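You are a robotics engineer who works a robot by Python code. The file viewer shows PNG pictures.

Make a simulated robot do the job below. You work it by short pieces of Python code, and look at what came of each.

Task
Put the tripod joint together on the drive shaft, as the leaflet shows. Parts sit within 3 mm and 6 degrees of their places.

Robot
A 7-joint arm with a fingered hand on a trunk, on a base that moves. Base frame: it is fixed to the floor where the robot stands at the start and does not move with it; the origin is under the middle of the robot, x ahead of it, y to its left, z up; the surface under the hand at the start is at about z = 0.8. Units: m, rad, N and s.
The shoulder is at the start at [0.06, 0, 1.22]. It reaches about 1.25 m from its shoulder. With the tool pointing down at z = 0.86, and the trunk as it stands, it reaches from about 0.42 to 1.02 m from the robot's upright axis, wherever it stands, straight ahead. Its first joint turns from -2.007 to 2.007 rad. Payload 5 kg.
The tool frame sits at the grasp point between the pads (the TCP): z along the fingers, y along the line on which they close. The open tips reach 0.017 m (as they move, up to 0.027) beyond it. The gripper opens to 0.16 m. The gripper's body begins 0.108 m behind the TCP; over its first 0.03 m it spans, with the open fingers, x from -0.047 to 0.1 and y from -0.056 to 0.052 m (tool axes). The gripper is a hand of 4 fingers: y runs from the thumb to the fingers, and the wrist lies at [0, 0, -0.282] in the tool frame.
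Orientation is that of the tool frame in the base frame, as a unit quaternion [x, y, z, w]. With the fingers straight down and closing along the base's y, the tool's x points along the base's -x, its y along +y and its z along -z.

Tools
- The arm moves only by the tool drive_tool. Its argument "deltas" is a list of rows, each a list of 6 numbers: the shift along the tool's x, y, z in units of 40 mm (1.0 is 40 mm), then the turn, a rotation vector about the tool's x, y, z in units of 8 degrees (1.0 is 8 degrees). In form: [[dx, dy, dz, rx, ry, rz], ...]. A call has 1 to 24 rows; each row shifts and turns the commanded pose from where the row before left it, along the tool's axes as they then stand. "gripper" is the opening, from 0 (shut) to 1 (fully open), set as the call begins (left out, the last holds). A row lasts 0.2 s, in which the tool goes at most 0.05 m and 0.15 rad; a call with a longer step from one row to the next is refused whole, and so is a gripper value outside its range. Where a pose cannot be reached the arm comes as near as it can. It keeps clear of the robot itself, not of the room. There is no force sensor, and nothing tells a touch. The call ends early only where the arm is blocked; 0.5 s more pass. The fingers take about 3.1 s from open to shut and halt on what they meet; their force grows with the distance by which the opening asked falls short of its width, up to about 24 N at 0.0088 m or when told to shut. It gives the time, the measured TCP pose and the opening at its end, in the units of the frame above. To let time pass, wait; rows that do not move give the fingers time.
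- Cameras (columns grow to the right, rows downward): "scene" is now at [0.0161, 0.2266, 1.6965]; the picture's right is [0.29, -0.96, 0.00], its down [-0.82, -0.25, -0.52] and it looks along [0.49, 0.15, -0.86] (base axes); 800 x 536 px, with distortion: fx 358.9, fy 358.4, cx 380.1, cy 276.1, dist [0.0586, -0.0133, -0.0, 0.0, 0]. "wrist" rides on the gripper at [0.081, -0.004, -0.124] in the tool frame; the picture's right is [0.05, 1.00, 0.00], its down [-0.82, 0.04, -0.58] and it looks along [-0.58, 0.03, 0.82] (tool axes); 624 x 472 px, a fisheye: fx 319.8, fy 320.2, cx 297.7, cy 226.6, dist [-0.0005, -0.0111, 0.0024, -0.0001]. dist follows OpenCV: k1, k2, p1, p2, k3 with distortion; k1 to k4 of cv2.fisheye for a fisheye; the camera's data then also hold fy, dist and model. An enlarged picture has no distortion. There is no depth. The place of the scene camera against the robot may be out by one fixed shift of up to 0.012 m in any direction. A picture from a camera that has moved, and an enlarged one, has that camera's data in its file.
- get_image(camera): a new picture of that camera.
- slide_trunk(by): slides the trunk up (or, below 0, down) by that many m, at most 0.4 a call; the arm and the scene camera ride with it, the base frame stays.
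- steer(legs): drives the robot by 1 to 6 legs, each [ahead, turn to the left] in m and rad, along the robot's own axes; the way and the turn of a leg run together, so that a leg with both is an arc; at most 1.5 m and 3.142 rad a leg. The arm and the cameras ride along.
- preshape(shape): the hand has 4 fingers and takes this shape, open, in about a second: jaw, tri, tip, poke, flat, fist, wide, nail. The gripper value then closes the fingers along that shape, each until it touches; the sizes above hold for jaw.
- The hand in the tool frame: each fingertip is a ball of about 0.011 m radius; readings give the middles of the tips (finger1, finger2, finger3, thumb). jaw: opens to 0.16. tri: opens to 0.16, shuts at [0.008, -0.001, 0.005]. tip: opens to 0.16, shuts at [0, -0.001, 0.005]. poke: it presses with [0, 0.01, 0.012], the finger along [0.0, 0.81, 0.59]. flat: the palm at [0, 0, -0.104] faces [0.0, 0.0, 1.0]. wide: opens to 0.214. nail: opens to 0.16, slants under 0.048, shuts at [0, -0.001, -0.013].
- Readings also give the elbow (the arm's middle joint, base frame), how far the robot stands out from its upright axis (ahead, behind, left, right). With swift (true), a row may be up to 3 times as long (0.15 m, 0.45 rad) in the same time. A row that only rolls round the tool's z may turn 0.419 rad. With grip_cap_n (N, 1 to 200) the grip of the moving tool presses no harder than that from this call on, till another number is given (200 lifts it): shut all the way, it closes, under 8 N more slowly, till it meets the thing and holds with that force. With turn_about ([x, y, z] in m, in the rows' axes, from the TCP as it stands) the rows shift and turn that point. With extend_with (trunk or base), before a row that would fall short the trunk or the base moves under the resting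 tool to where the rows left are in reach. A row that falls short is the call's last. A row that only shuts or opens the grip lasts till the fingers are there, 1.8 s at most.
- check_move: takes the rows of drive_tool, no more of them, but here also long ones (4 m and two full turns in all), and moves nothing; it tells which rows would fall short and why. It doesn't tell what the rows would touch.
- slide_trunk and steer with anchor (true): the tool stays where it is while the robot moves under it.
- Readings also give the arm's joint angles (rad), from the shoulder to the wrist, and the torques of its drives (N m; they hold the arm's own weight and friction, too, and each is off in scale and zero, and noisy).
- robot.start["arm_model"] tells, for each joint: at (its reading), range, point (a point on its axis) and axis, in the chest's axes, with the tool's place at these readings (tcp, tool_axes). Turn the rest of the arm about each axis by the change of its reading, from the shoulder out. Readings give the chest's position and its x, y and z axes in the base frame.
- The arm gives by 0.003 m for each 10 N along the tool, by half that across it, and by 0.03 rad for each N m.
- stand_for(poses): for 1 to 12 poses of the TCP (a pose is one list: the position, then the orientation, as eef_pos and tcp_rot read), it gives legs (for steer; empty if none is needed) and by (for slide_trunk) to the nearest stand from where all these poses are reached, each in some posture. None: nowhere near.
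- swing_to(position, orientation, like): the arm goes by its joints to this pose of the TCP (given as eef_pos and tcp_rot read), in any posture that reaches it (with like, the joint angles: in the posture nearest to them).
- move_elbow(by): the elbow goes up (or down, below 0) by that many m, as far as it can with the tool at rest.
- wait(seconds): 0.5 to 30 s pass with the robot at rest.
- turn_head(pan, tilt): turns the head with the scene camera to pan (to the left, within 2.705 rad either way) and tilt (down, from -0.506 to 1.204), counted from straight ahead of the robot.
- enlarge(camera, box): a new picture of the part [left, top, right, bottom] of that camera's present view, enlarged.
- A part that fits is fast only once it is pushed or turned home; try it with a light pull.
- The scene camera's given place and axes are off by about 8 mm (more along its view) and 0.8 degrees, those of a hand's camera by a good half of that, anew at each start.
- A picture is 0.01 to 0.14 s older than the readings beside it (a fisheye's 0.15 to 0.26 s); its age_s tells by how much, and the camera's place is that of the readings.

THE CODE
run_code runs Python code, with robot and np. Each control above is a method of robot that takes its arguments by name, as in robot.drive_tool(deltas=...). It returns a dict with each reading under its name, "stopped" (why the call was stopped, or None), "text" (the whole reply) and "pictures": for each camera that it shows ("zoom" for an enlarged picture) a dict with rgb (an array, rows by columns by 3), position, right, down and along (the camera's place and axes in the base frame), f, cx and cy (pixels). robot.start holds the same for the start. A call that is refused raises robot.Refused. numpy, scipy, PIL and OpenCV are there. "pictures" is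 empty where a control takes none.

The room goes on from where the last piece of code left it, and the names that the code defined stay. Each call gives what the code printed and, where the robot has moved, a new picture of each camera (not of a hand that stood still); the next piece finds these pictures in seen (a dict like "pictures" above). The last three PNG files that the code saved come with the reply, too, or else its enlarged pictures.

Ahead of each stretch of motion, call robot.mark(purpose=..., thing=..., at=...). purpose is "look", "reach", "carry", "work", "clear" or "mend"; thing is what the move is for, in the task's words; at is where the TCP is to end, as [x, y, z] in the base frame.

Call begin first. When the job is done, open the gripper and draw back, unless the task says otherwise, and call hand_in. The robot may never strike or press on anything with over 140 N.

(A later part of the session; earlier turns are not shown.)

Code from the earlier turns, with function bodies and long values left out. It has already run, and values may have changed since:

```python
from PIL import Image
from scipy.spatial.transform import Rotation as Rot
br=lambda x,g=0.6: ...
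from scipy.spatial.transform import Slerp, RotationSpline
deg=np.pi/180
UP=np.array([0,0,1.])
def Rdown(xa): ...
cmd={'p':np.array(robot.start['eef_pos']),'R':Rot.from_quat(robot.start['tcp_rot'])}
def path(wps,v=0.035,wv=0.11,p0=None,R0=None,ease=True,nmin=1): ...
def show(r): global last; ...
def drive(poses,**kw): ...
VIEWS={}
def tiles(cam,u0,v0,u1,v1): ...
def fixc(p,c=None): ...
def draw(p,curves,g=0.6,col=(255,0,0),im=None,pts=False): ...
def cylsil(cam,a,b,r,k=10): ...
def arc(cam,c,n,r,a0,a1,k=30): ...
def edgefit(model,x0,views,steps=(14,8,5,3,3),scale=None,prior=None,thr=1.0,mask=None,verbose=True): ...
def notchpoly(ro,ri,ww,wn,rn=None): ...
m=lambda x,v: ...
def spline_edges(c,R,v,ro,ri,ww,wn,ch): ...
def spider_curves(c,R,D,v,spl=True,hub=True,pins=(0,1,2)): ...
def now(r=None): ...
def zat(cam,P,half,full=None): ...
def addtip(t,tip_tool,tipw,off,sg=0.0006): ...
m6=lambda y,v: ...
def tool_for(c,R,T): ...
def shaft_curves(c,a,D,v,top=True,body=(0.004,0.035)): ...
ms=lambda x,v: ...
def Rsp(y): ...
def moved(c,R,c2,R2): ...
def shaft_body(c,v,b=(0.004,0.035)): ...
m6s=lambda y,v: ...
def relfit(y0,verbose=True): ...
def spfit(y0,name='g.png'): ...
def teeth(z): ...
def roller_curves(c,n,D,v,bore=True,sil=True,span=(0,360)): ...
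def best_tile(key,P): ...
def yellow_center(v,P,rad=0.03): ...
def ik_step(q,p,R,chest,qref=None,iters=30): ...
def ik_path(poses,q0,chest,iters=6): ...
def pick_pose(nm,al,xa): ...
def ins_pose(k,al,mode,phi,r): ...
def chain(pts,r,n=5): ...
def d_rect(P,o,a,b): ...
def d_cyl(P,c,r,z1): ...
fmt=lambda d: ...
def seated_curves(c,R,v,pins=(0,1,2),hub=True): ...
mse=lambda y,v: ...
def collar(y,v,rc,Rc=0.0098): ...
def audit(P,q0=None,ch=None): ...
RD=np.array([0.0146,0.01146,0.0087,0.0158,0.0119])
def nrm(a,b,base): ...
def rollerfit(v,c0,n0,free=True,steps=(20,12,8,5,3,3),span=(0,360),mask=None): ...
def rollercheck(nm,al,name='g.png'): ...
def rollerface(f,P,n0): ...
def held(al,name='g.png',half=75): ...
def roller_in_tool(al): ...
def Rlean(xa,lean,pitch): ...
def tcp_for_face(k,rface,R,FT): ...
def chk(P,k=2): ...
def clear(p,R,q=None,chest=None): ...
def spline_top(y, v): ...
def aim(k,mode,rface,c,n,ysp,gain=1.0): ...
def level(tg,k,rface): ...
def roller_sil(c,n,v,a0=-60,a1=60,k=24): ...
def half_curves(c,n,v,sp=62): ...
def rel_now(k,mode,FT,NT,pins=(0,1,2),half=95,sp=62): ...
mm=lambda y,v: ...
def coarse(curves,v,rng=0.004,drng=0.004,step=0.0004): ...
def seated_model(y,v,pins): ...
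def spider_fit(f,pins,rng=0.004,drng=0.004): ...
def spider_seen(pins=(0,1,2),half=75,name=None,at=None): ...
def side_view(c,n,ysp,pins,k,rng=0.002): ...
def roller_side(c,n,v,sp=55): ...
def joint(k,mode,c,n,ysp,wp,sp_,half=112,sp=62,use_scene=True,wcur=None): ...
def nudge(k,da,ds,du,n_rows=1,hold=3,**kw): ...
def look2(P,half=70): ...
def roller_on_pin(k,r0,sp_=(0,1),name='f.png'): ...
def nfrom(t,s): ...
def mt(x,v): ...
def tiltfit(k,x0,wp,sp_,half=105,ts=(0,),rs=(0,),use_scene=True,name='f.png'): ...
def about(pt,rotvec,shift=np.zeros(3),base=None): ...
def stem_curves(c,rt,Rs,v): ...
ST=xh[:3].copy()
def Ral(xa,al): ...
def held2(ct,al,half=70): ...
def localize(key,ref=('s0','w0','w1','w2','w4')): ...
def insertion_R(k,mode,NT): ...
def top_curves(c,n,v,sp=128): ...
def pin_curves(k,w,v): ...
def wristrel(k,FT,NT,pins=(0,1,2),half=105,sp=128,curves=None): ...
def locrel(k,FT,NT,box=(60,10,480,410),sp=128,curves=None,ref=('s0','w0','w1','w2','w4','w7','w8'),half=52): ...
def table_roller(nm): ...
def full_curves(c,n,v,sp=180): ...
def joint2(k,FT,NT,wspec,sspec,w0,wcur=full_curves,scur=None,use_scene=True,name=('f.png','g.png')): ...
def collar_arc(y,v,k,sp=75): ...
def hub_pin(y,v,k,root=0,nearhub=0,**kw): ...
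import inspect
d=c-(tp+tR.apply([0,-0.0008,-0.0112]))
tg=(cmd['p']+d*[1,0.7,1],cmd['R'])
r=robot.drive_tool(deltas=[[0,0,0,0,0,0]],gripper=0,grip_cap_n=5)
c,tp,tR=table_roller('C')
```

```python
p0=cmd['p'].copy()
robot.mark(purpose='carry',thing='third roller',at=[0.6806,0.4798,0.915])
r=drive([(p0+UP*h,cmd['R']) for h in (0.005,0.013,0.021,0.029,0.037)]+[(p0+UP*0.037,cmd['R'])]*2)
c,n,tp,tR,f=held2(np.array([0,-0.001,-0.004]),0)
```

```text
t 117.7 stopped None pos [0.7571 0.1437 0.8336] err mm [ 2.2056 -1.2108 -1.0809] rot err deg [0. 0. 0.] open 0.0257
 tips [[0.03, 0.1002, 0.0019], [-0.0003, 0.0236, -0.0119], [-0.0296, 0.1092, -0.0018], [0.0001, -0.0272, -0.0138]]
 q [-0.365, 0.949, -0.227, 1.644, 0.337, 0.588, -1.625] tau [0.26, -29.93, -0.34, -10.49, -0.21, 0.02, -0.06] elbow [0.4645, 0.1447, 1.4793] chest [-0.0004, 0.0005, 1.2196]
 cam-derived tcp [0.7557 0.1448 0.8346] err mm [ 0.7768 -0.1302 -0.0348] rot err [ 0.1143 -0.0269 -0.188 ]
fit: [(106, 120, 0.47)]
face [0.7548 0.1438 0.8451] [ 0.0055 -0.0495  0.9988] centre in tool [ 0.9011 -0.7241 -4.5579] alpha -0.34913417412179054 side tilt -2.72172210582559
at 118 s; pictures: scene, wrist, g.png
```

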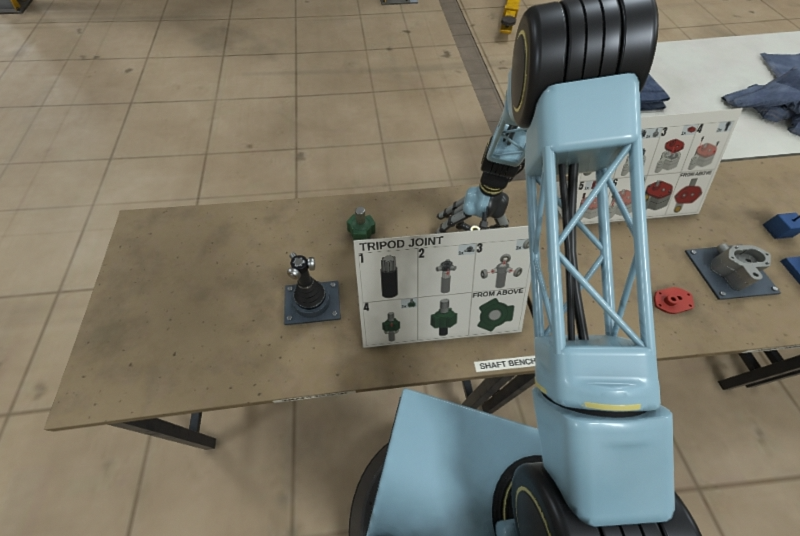

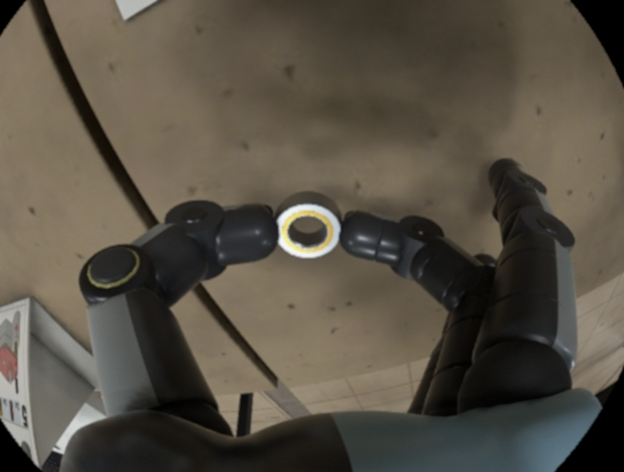

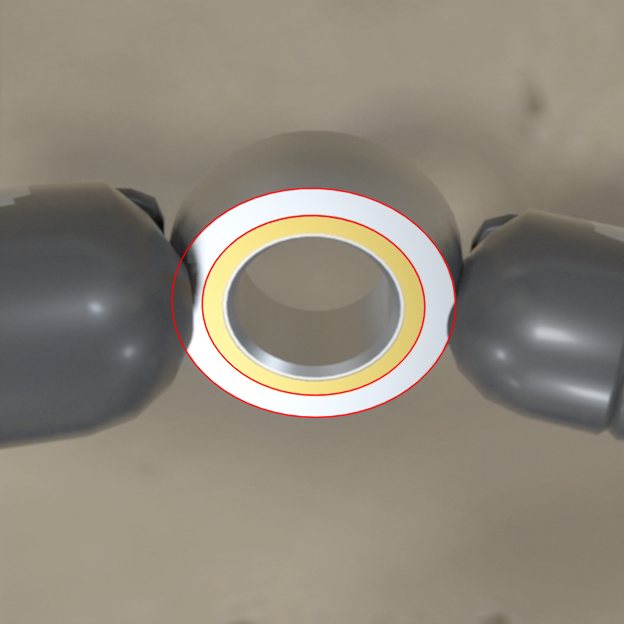

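```python
ctC=tR.inv().apply(c-n*RD[4]/2-tp);nC=tR.inv().apply(n);print(ctC,nC,RD,ST)
XA=100
# orientation with the roller level
R0=Rdown(XA);ax=np.cross(R0.apply(nC),UP);Rs=Rot.from_rotvec(ax)*R0;print(Rs.apply(nC))
pS=np.array(ST)+UP*(RD[4]/2+0.010)-Rs.apply(ctC)
mid=cmd['p']*0.55+pS*0.45;mid[2]=0.925;mid[0]+=0.015
mid2=cmd['p']*0.15+pS*0.85;mid2[2]=0.945
sl=Slerp([0,1],Rot.concatenate([cmd['R'],Rs]))
P1=path([(mid,sl(0.45)),(mid2,sl(0.88)),(pS,Rs)],v=0.03,wv=0.11)
Q=audit(P1);print(chk(P1))
Rg=Ral(XA,45);cg=np.array([0,-0.001,-0.0125]);cen=np.array(ST)+UP*RD[4]/2
P2=path([(cen-Rg.apply(cg),Rg)],p0=pS,R0=Rs)
Q=audit(P2,Q[-1])
for phi in (0,-20,20):
    pi_,Ri=ins_pose(1,45,1,phi,0.055)
    P3=path([(cen-Rg.apply(cg)+UP*0.04,Rg),((cen+pi_)/2*[1,1,0]+[0.0,0.04,1.01],Slerp([0,1],Rot.concatenate([Rg,Ri]))(0.55)),(pi_,Ri)],p0=P2[-1][0],R0=Rg)
    print(phi,pi_);Q3=audit(P3,Q[-1])
    PP=P1+P2+P3
    print(chk(PP,3))
print(robot.start['arm_model'])
```

```text
[ 0.0009 -0.0007 -0.0046] [-0.0061 -0.0475 -0.9989] [0.0146 0.0115 0.0087 0.0158 0.0119] [0.6806 0.4798 0.903 ]
[-0. -0.  1.]
rows 16 min clear leaf 101 strut 104 table 29 shaft 163 pins 163 hous -8 ik err 0.0 q end [-0.94  1.   -0.48  1.37  0.53  0.94  0.14] max|q| [0.94 1.   0.5  1.64 0.53 0.94 1.57]
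every row is in reach
rows 9 min clear leaf 105 strut 146 table 66 shaft 159 pins 164 hous -14 ik err 0.0 q end [-0.3   0.98  0.16  1.61  1.11  0.71 -0.72] max|q| [0.91 0.99 0.44 1.61 1.11 0.91 0.72]
0 [0.4393 0.5757 0.9917]
rows 19 min clear leaf 94 strut 154 table 81 shaft 34 pins 20 hous -9 ik err 0.0 q end [-1.12  1.16 -0.33  0.98  0.26  1.84  1.46] max|q| [1.13 1.16 0.41 1.64 1.11 1.84 1.46]
every row is in reach
-20 [0.4397 0.5755 0.9921]
rows 20 min clear leaf 85 strut 154 table 82 shaft 33 pins 20 hous -9 ik err 0.0 q end [-1.25  1.21 -0.46  0.94  0.16  1.86  1.65] max|q| [1.26 1.21 0.55 1.67 1.11 1.86 1.65]
every row is in reach
20 [0.4389 0.576  0.9914]
rows 18 min clear leaf 109 strut 154 table 81 shaft 33 pins 20 hous -9 ik err 0.0 q end [-0.99  1.16 -0.2   0.97  0.37  1.86  1.27] max|q| [0.99 1.16 0.29 1.63 1.11 1.86 1.27]
every row is in reach
{'at': [0.01937, 0.23492, 0.26477, 1.84551, -0.06964, 1.07024, -1.29905], 'range': [[-1.95477, 1.95477], [-0.31416, 2.70526], [-2.56563, 2.56563], [0.03491, 2.56563], [-2.86234, 2.86234], [-2.00713, 2.00713], [-3.00197, 3.00197]], 'point': [[0.0599, -0.0001, -0.0999], [0.0599, -0.0001, 0.0001], [0.0948, -0.0008, 0.1457], [0.2168, 0.0081, 0.4759], [0.3622, 0.0455, 0.4429], [0.627, 0.1193, 0.2926], [0.627, 0.1193, 0.2226]], 'axis': [[0.0001, 0.0001, -1.0], [0.0194, 0.9998, 0.0001], [0.2326, -0.0046, 0.9726], [-0.2358, 0.9699, 0.061], [0.8451, 0.2356, -0.4799], [-0.2686, 0.9633, -0.0001], [0.0001, -0.0001, -1.0]], 'slides': [False, False, False, False, False, False, False], 'tcp': [0.627, 0.1193, 0.0108], 'tool_axes': [[-1.0, -0.0001, -0.0001], [-0.0001, 1.0, -0.0001], [0.0001, -0.0001, -1.0]]}
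at 118 s; pictures: scene, wrist
```

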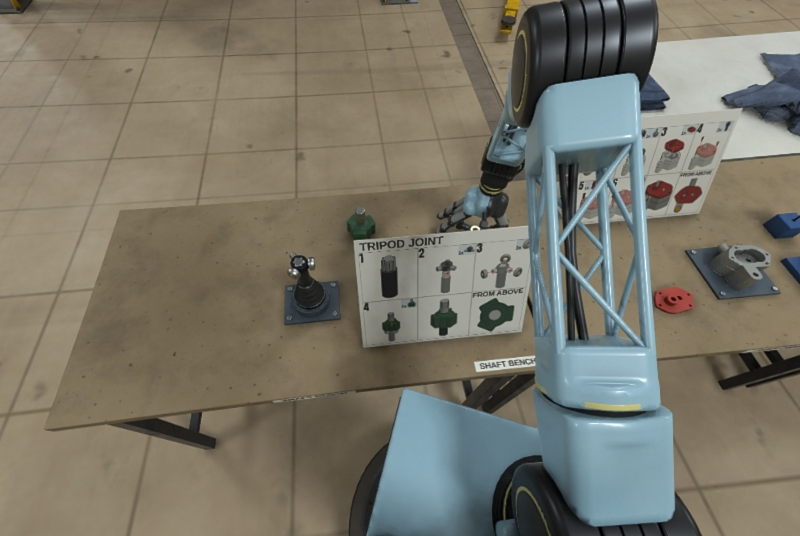

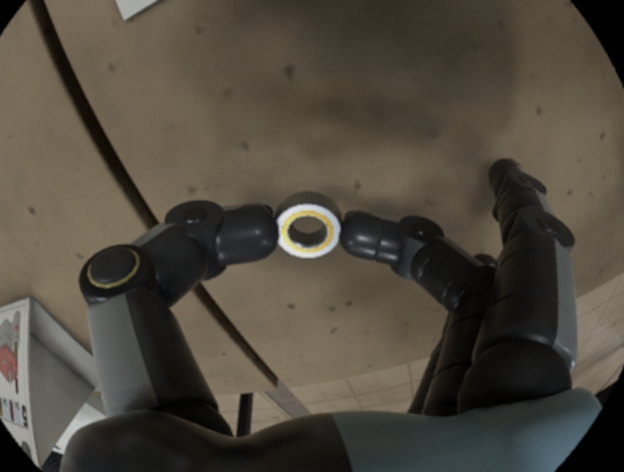

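```python
r=drive(P1+[P1[-1]]*3)
c,n,tp,tR,f=held2(ctC,0)
```

```text
t 121.8 stopped None pos [0.6815 0.478  0.9123] err mm [ 0.2406 -0.9476 -2.0684] rot err deg [0.1842 0.0119 0.2231] open 0.0255
 tips [[0.03, 0.1002, 0.0019], [-0.0005, 0.0219, -0.0116], [-0.0296, 0.1092, -0.0018], [0.0004, -0.0268, -0.0133]]
 q [-0.993, 1.033, -0.586, 1.377, 0.639, 0.97, 0.065] tau [0.63, -32.6, -5.54, -11.77, -0.27, -0.09, -0.21] elbow [0.3233, 0.3633, 1.4457] chest [-0.0005, 0.0007, 1.2191]
 cam-derived tcp [0.6807 0.4771 0.9122] err mm [-0.6093 -1.8301 -2.2044] rot err [ 0.1405 -0.0731  0.2176]
fit: [(110, 120, 0.54)]
face [0.6789 0.4774 0.9221] [-0.0781 -0.017   0.9968] centre in tool [ 0.5771 -1.3454 -3.945 ] alpha -0.3893667077933927 side tilt -7.208033659810907
at 122 s; pictures: scene, wrist, g.png
```

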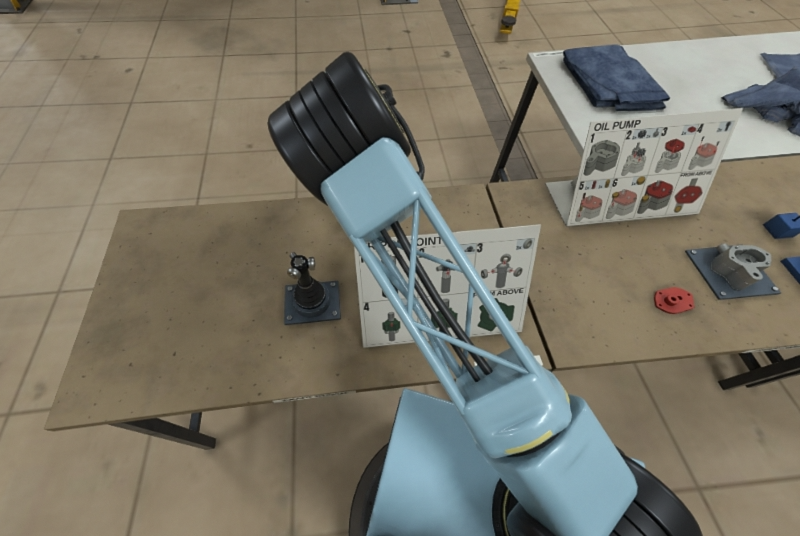

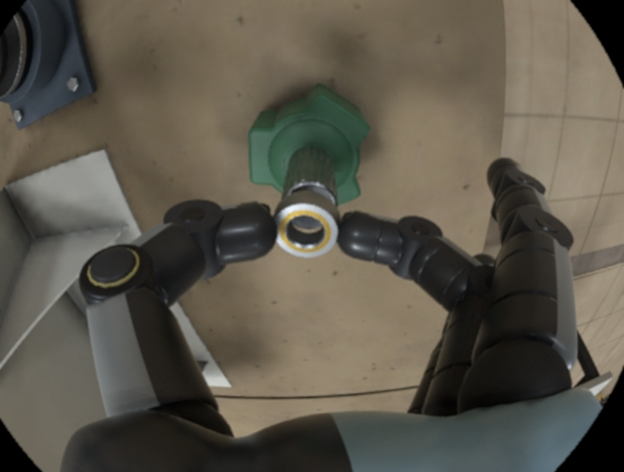

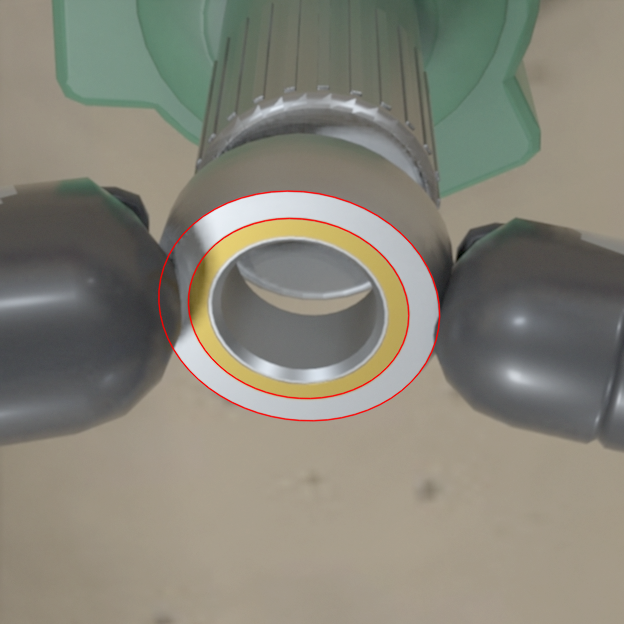

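```python
Wn=robot.get_image(camera='wrist')['pictures']['wrist'];VIEWS['wh']=dict(full=Wn,tiles=tiles('wrist',60,10,480,410))
fz=fixc(zat('wrist',np.array(ST),70,Wn))
cen=c-n*RD[4]/2;print('roller centre',cen)
def ms(x,v):
    cc=np.r_[x[:2],x[2]]
    return [arc(v['position'],cc,UP,0.0123,-25,25,14)]+cylsil(v['position'],cc-UP*0.006,cc-UP*0.03,0.0143,14)
im0=draw(fz,stem_curves(np.array(ST),0.0123,0.0143,fz))
Image.fromarray(im0).save('f.png')
hz=fixc(zat('wrist',np.array(ST)-UP*0.06,95,Wn));VH=hz
Image.fromarray(hz['rgb']).save('g.png')
```

```text
roller centre [0.6794 0.4775 0.9162]
at 122 s; pictures: f.png, g.png
```

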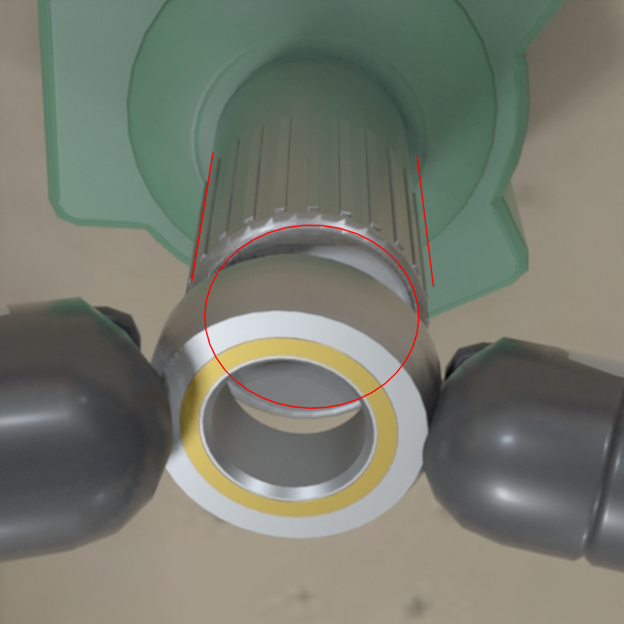

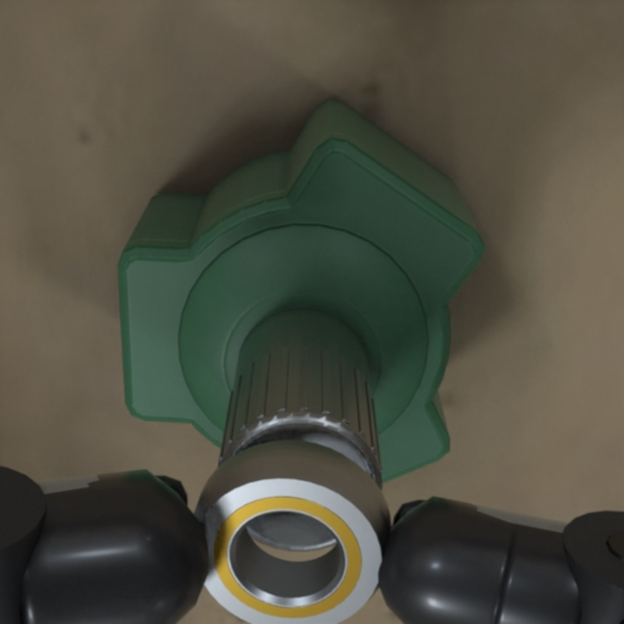

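```python
ax=np.cross(n,UP);print(ax/deg)
sh=np.array([0.6800,0.4797,0.903+RD[4]/2-0.0005])-cen
off=cmd['p']-tp
tg=about(cen+off,ax*0.8,sh)
m=about(cen+off,ax*0.8,sh*[1,1,0.45])
r=drive(path([m,tg],v=0.004,wv=0.04,ease=False)+[tg]*3)
c,n,tp,tR,f=held2(ctC,0)
fz=fixc(zat('wrist',np.array(ST),70));Image.fromarray(draw(fz,stem_curves(np.array(ST),0.0123,0.0143,fz))).save('f.png');print(c-n*RD[4]/2)
```

```text
[-0.9741  4.4773  0.    ]
t 123.1 stopped None pos [0.6825 0.4804 0.9061] err mm [ 0.8928 -0.6984 -0.4894] rot err deg [-0.1693 -0.091  -0.1667] open 0.0253
 tips [[0.03, 0.1002, 0.0019], [-0.0005, 0.0219, -0.0116], [-0.0296, 0.1092, -0.0018], [0.0001, -0.0271, -0.0141]]
 q [-0.976, 1.075, -0.592, 1.307, 0.644, 1.061, 0.082] tau [0.05, -33.14, -5.63, -11.68, -0.24, -0.22, -0.07] elbow [0.3398, 0.3611, 1.4253] chest [-0.0005, 0.0008, 1.2191]
 cam-derived tcp [0.6824 0.4806 0.9058] err mm [ 0.7466 -0.5161 -0.7804] rot err [-0.179  -0.2838 -0.3023]
fit: [(108, 120, 0.53)]
face [0.6818 0.4812 0.9159] [ 0.0131 -0.0028  0.9999] centre in tool [ 0.725  -0.9944 -4.075 ] alpha -1.00753612062924 side tilt -5.423722716523469
[0.6817 0.4813 0.91  ]
at 123 s; pictures: scene, wrist, g.png, f.png
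```

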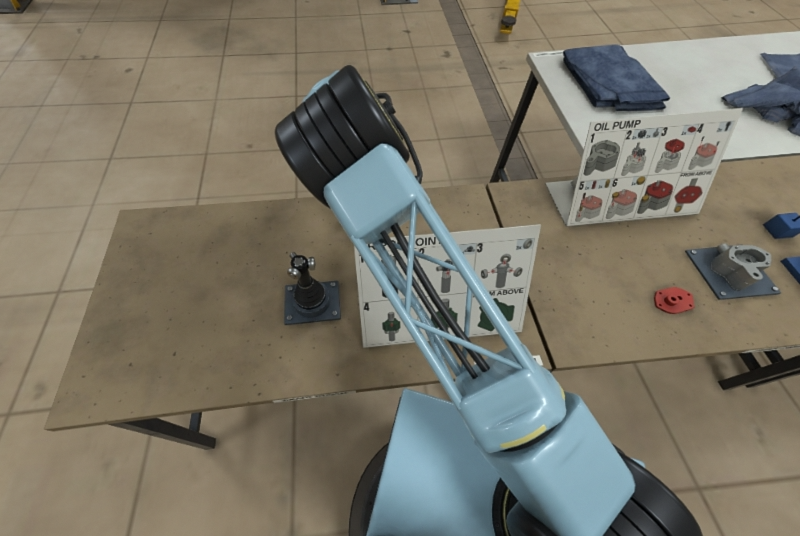

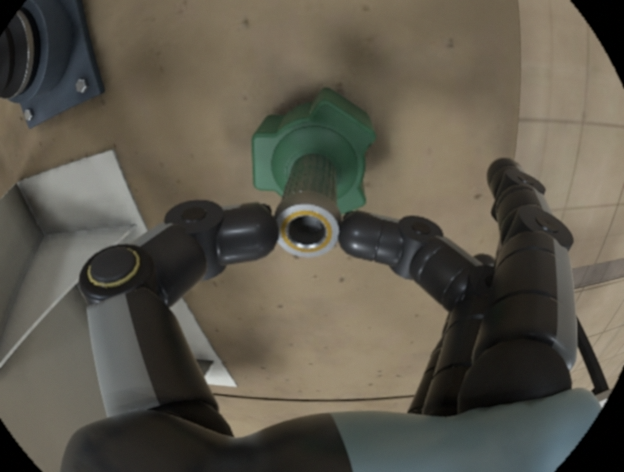

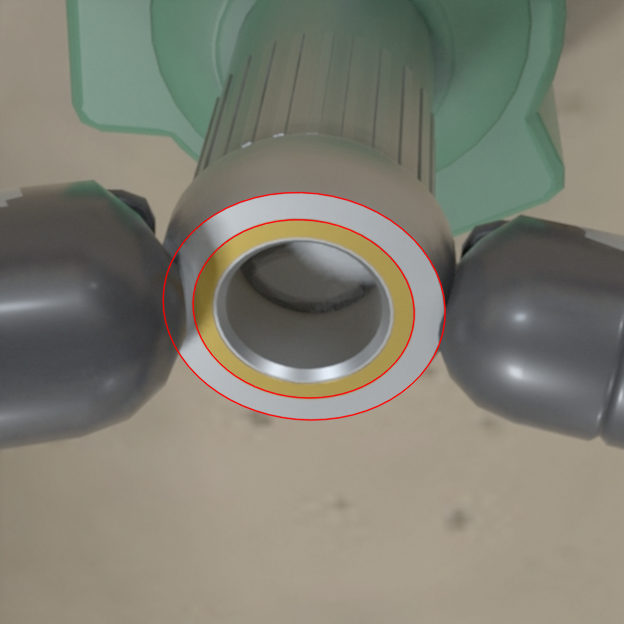

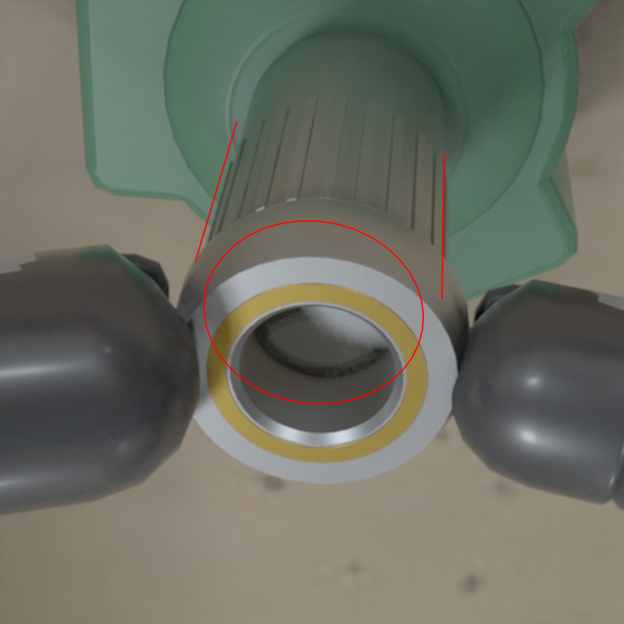

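```python
cen=c-n*RD[4]/2
tg=(cmd['p']+np.array([-0.0004,-0.0006,-0.0009]),cmd['R'])
r=drive([tg]*2)
cen=np.array([0.6813,0.4808,0.909])
Rg=Ral(XA,45);cg=np.array([0,-0.001,-0.0125])
robot.mark(purpose='reach',thing='third roller',at=[float(a) for a in cen-Rg.apply(cg)])
r=drive([tg]*5,gripper=0.285,grip_cap_n=200)
c,n,tp,tR,f=held2(ctC,0)
```

```text
t 123.6 stopped None pos [0.6819 0.4796 0.9042] err mm [ 0.6928 -0.8984 -1.4894] rot err deg [-0.1693 -0.091  -0.1667] open 0.0254
 tips [[0.03, 0.1002, 0.0019], [-0.0005, 0.0219, -0.0116], [-0.0296, 0.1092, -0.0018], [0.0001, -0.0271, -0.0141]]
 q [-0.976, 1.073, -0.592, 1.311, 0.644, 1.058, 0.08] tau [0.16, -32.06, -4.41, -12.33, -0.27, 0.16, -0.06] elbow [0.3357, 0.3637, 1.4279] chest [-0.0006, 0.0006, 1.2191]
t 125.8 stopped None pos [0.6808 0.4793 0.9048] err mm [-0.4072 -1.1984 -0.8894] rot err deg [-0.1693 -0.091  -0.1667] open 0.0475
 tips [[0.0301, 0.1243, -0.0147], [0.0001, 0.0321, -0.0132], [-0.0303, 0.1245, -0.0148], [-0.0001, -0.0366, -0.014]]
 q [-0.976, 1.073, -0.59, 1.311, 0.644, 1.056, 0.08] tau [-0.56, -34.2, -5.37, -11.95, -0.28, -0.1, -0.03] elbow [0.3379, 0.3659, 1.4283] chest [-0.0005, 0.0007, 1.2191]
 cam-derived tcp [0.6812 0.4801 0.9048] err mm [-0.0426 -0.4049 -0.8835] rot err [-0.1763 -0.2899 -0.2348]
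fit: [(116, 120, 0.55)]
face [0.6808 0.4806 0.9158] [-0.0002  0.0005  1.    ] centre in tool [ 0.5168 -0.8361 -5.0025] alpha -0.6880143339021295 side tilt -6.132150708021481
at 126 s; pictures: scene, wrist, g.png
```

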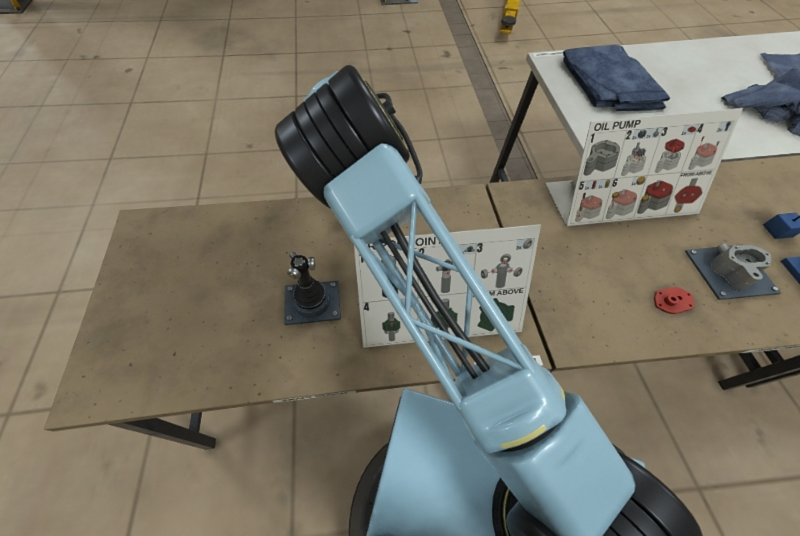

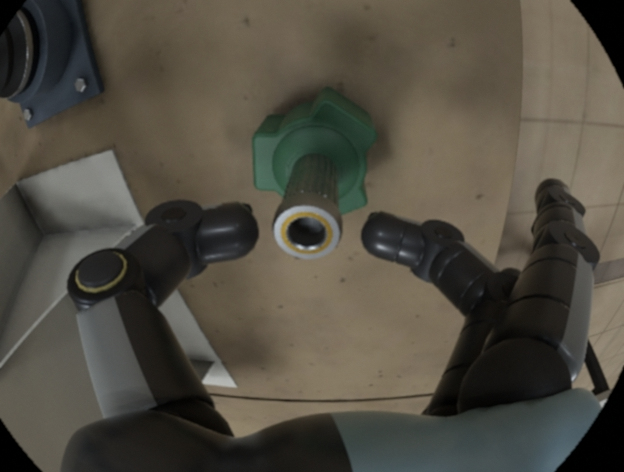

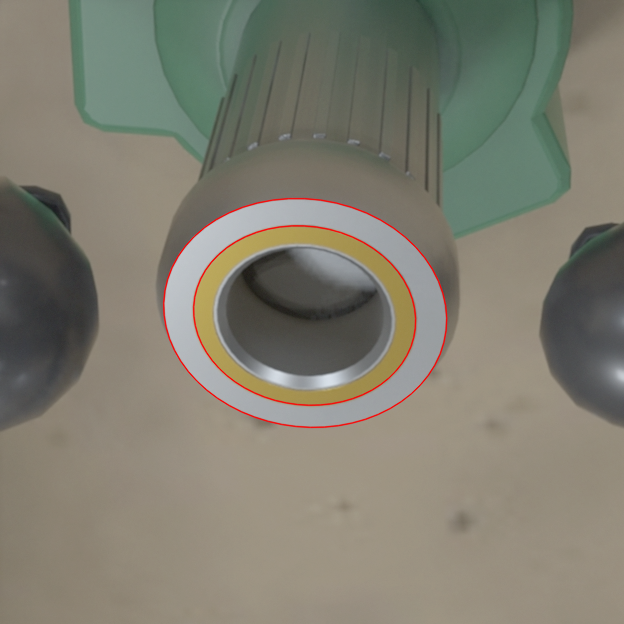

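```python
cen=c-n*RD[4]/2;print(cen)
cen=np.array([0.6808,0.4807,0.9097])
R1=cmd['R'];c1=R1.inv().apply(cen-cmd['p']);sl=Slerp([0,1],Rot.concatenate([R1,Rg]))
wps=[(cen-sl(t).apply(c1*(1-t)+cg*t),sl(t)) for t in (0.25,0.5,0.75,1)]
P=path(wps,v=0.02,wv=0.10);audit(P);print(chk(P))
r=drive(P+[P[-1]]*3)
c,n,tp,tR,f=held2(cg,45)
```

```text
[0.6808 0.4806 0.9099]
rows 10 min clear leaf 106 strut 147 table 67 shaft 159 pins 167 hous -14 ik err 0.0 q end [-0.41  0.97  0.02  1.61  1.23  0.8  -0.77] max|q| [0.95 1.05 0.55 1.61 1.23 1.03 0.77]
every row is in reach
t 128.5 stopped None pos [0.6811 0.4883 0.8995] err mm [ 0.85   -1.2782 -1.3612] rot err deg [ 0.0987 -0.1764  0.1985] open 0.0475
 tips [[0.0301, 0.1243, -0.0147], [0.0001, 0.0321, -0.0132], [-0.0295, 0.1248, -0.0151], [-0.0001, -0.0366, -0.014]]
 q [-0.459, 0.97, -0.056, 1.613, 1.29, 0.843, -0.799] tau [0.75, -30.67, 3.27, -10.55, 0.93, 0.69, -0.11] elbow [0.45, 0.1911, 1.4644] chest [-0.0004, 0.0006, 1.2194]
 cam-derived tcp [0.6795 0.4887 0.8991] err mm [-0.7007 -0.9207 -1.801 ] rot err [ 0.1688 -0.1302 -0.0441]
fit: [(99, 120, 0.5)]
face [0.6798 0.4818 0.9155] [-0.0448 -0.18    0.9827] centre in tool [  3.4664  -0.4522 -11.5979] alpha 35.35928597420121 side tilt -4.1609065248980714
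at 129 s; pictures: scene, wrist, g.png
```

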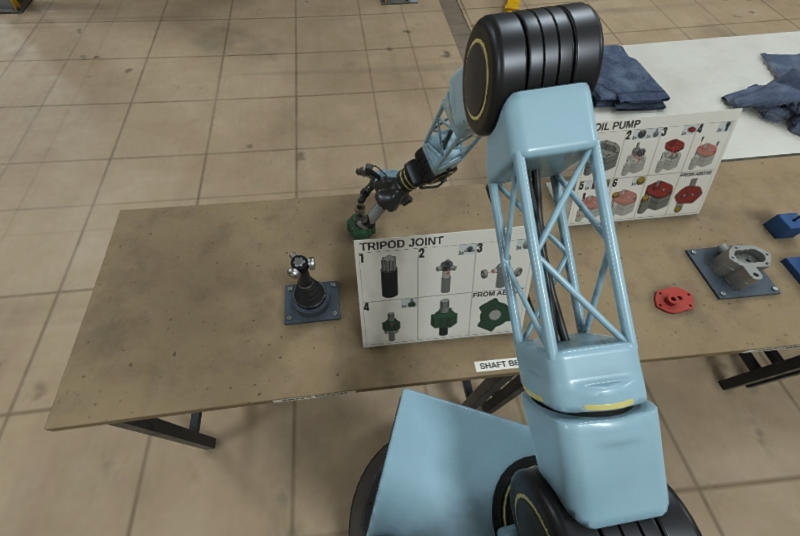

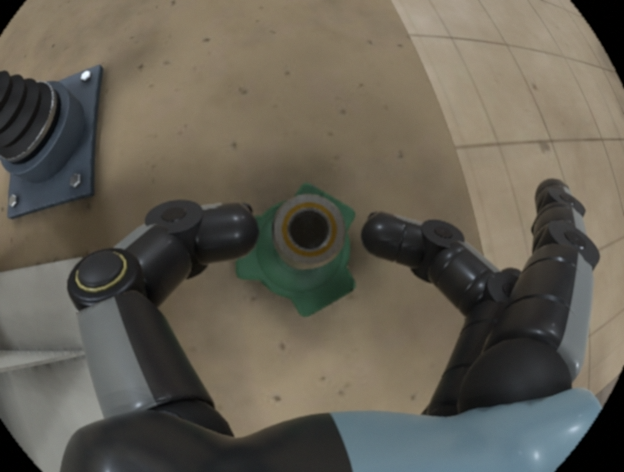

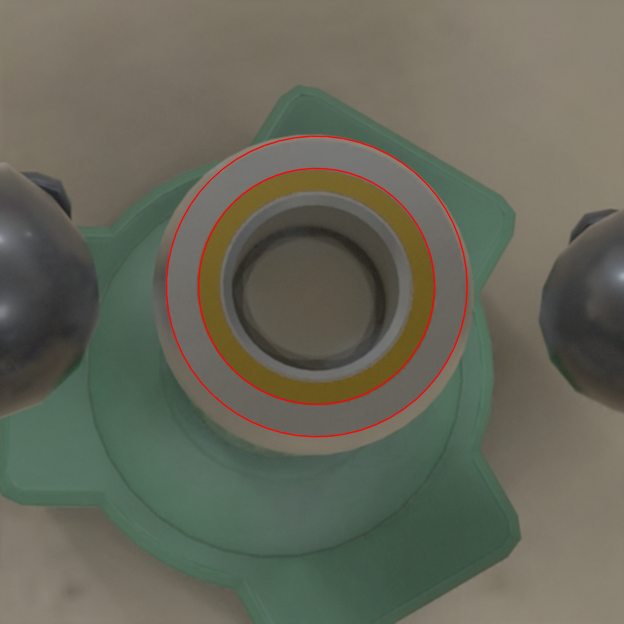

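```python
Wn=robot.get_image(camera='wrist')['pictures']['wrist'];VIEWS['wh2']=dict(full=Wn,tiles=tiles('wrist',60,10,480,410))
VH2=fixc(zat('wrist',np.array(ST)-UP*0.05,80,Wn));Image.fromarray(VH2['rgb']).save('f.png')
ct=tR.inv().apply(c-UP*RD[4]/2-tp);print(ct*1e3)
d=tR.apply(ct-np.array([0,-0.0012,-0.0128]));print(d*1e3)
tg=(cmd['p']+d*0.9,cmd['R'])
r=drive([tg]*4)
c,n,tp,tR,f=held2(cg,45);print(tR.inv().apply(c-UP*RD[4]/2-tp)*1e3)
```

```text
[  2.6828  -0.9003 -12.2409]
[-0.1046  2.3052  1.5082]
t 129.4 stopped None pos [0.6806 0.4897 0.9022] err mm [ 0.4442 -1.9529 -0.0186] rot err deg [ 0.0176 -0.1084  0.2322] open 0.0475
 tips [[0.0301, 0.1243, -0.0147], [0.0001, 0.0321, -0.0132], [-0.0295, 0.1248, -0.0151], [-0.0001, -0.0366, -0.014]]
 q [-0.461, 0.969, -0.056, 1.611, 1.288, 0.841, -0.792] tau [0.24, -30.84, 2.23, -11.77, 0.76, 0.77, -0.1] elbow [0.4527, 0.1917, 1.4677] chest [-0.0005, 0.0006, 1.2194]
 cam-derived tcp [0.6797 0.49   0.9014] err mm [-0.4063 -1.6039 -0.8027] rot err [ 0.0866 -0.1337 -0.028 ]
fit: [(107, 120, 0.48)]
face [0.6802 0.481  0.916 ] [-0.0457 -0.1601  0.986 ] centre in tool [  0.4725  -0.6755 -11.8972] alpha 36.42769723262793 side tilt -4.025031670939884
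[ -0.2148  -1.1084 -12.4701]
at 129 s; pictures: scene, wrist, f.png, g.png
```

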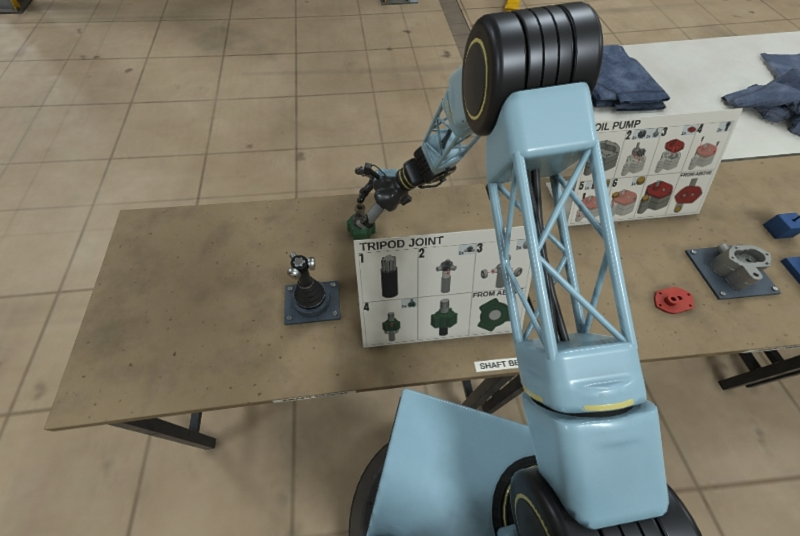

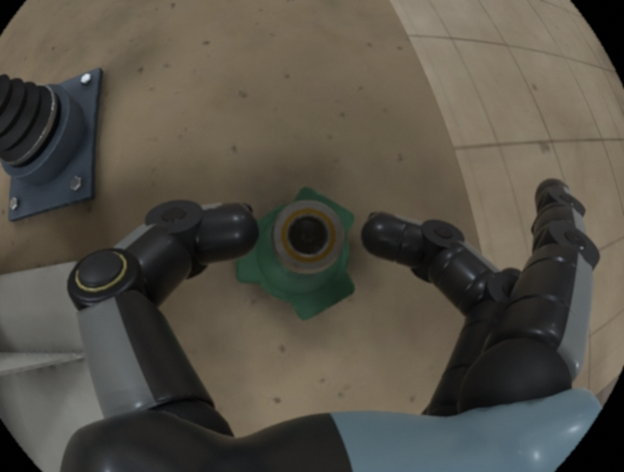

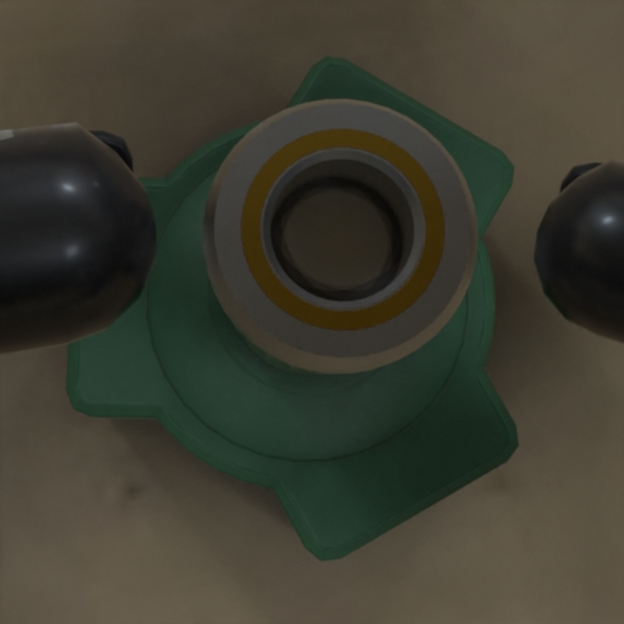

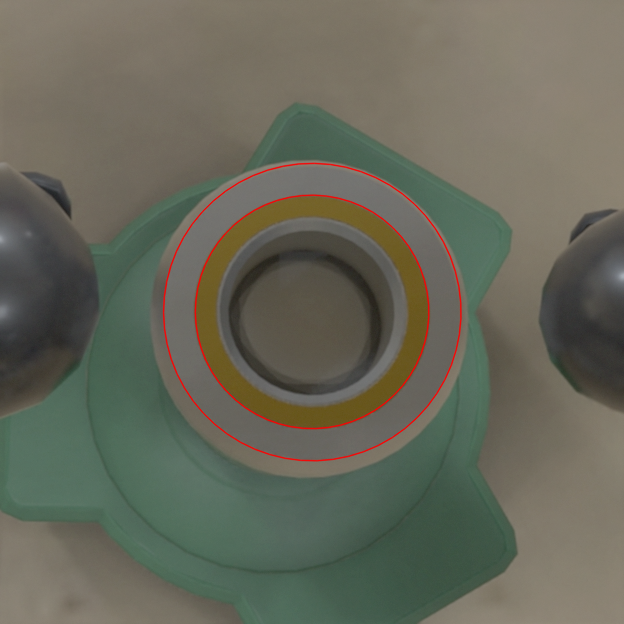

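```python
Fref=f;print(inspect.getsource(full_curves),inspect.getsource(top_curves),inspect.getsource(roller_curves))
r=robot.drive_tool(deltas=[[0,0,0,0,0,0]]*2,gripper=0,grip_cap_n=20);show(r)
c,n,tp,tR,f=held2(cg,45);print(tR.inv().apply(c-UP*RD[4]/2-tp)*1e3)
```

```text
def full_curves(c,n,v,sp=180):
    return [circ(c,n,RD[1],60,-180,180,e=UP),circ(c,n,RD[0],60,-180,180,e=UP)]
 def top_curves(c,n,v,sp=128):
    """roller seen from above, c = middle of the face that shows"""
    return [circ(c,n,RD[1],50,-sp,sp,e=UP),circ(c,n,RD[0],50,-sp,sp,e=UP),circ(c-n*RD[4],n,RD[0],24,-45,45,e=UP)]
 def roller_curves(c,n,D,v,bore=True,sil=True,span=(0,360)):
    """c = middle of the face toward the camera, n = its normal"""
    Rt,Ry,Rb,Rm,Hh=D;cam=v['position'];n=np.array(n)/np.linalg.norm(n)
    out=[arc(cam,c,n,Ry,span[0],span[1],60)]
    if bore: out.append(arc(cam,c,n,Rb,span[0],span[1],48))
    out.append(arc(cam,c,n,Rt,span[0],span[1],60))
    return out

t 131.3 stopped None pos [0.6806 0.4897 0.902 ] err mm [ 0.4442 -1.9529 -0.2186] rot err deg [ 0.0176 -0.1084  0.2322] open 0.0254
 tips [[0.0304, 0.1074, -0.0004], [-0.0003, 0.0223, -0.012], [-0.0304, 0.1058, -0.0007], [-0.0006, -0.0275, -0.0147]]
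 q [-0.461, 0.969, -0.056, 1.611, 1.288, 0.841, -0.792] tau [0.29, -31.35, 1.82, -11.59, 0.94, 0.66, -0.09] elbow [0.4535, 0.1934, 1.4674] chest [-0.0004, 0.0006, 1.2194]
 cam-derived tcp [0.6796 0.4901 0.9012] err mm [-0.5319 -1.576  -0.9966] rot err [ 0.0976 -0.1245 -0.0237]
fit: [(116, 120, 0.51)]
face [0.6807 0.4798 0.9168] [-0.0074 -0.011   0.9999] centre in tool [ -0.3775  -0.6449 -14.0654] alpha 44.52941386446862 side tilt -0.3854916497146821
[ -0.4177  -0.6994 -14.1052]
at 131 s; pictures: scene, wrist, g.png
```

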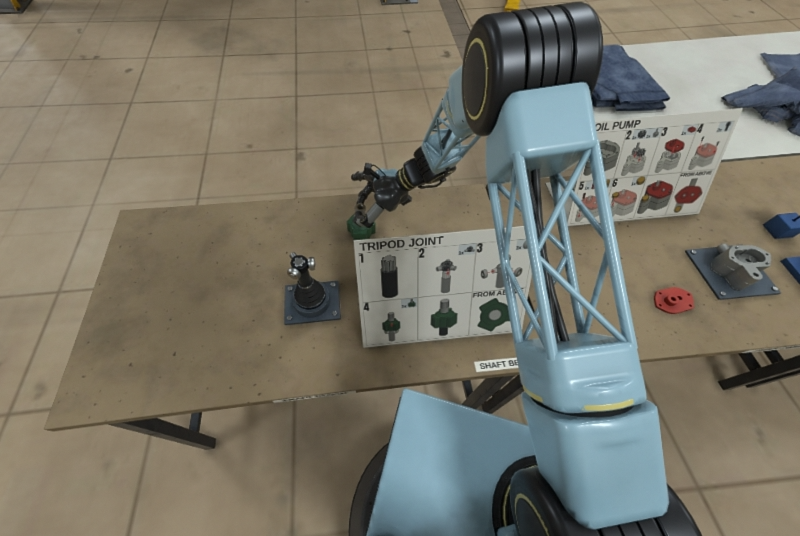

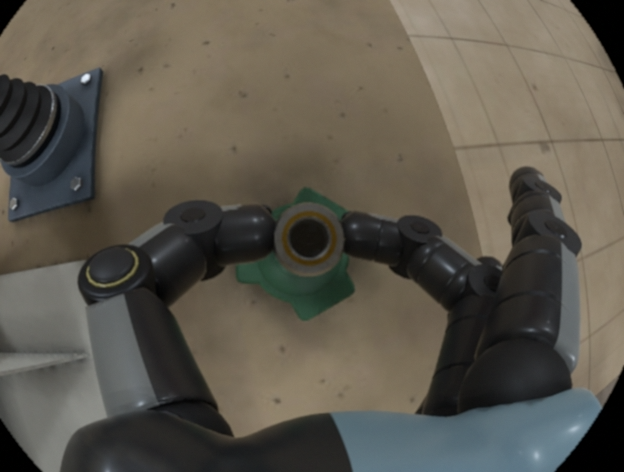

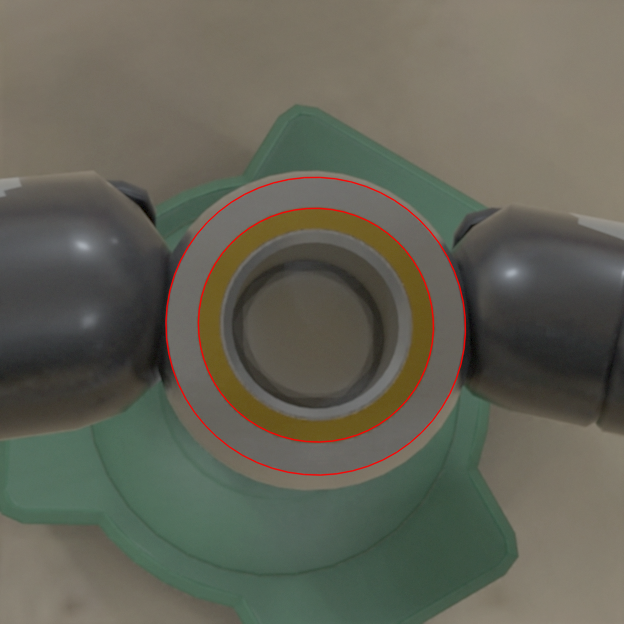

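```python
def sphere_sil(cen,Rr,v,a0,a1,n=20):
    d=cen-v['position'];L=np.linalg.norm(d);u=d/L
    cc=cen-u*Rr*Rr/L;rr=Rr*np.sqrt(1-Rr*Rr/L/L)
    e1=v['right']-u*(v['right']@u);e1/=np.linalg.norm(e1);e2=np.cross(u,e1)
    a=np.linspace(a0,a1,n)*deg
    return cc+rr*(np.outer(np.cos(a),e1)+np.outer(np.sin(a),e2))
def camcirc(c,n,r,v,a0,a1,m=30):
    e1=v['right']-n*(v['right']@n);e1/=np.linalg.norm(e1);e2=v['down']-n*(v['down']@n)-e1*(v['down']@e1);e2/=np.linalg.norm(e2)
    a=np.linspace(a0,a1,m)*deg
    return c+r*(np.outer(np.cos(a),e1)+np.outer(np.sin(a),e2))
def faceon(c,n,v,hb=0.0111,rb=0.0083):
    return [camcirc(c,n,RD[1],v,0,360,60),camcirc(c,n,RD[0],v,30,150,24),camcirc(c,n,RD[0],v,210,330,24),camcirc(c-n*hb,n,rb,v,200,380,30),sphere_sil(c-n*RD[4]/2,RD[3],v,40,140)]
Fg=f
ims=[]
for F,cc in ((Fref,np.array([0.6802,0.481,0.916])),(Fg,c)):
    ims.append(draw(br(F) if False else F,faceon(cc,UP,F)))
Image.fromarray(np.hstack(ims)).save('f.png')
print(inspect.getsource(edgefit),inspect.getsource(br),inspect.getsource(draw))
```

```text
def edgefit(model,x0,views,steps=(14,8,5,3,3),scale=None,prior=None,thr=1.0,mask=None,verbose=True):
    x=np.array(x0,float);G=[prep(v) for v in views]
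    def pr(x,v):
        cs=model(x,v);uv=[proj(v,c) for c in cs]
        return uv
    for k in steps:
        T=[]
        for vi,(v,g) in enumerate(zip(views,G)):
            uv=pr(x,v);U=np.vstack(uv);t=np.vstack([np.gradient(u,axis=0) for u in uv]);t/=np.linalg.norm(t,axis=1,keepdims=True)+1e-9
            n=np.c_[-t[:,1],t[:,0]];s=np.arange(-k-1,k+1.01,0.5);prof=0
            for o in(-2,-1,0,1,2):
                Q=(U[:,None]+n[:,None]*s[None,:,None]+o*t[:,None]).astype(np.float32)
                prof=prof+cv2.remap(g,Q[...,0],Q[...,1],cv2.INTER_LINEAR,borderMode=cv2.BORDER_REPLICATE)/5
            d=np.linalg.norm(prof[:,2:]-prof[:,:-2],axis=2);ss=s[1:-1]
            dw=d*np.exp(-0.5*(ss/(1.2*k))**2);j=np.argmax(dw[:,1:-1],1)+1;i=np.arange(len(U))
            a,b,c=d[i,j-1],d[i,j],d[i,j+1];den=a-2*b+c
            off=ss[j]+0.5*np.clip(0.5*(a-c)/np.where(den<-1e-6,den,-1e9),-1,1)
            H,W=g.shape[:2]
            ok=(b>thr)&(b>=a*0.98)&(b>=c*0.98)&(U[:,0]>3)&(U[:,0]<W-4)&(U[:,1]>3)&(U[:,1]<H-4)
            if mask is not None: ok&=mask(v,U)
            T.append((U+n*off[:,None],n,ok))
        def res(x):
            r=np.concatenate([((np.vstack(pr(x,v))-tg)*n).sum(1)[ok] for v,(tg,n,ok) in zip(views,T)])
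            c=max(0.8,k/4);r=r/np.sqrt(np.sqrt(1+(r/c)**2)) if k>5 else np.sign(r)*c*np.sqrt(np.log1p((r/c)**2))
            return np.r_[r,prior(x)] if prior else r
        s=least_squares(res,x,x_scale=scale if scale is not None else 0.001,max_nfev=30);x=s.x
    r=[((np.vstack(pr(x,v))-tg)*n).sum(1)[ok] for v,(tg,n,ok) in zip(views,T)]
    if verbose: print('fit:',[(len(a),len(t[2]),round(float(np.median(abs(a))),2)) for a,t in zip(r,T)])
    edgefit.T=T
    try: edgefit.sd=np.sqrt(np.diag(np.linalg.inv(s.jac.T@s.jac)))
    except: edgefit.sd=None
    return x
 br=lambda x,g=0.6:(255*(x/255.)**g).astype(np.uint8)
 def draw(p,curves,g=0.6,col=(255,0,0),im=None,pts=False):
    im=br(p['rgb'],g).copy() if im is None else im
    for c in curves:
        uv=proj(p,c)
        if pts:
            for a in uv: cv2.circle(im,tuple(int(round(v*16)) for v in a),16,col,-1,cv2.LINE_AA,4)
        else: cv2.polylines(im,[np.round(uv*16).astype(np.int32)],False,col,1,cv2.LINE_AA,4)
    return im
at 131 s; pictures: f.png
```

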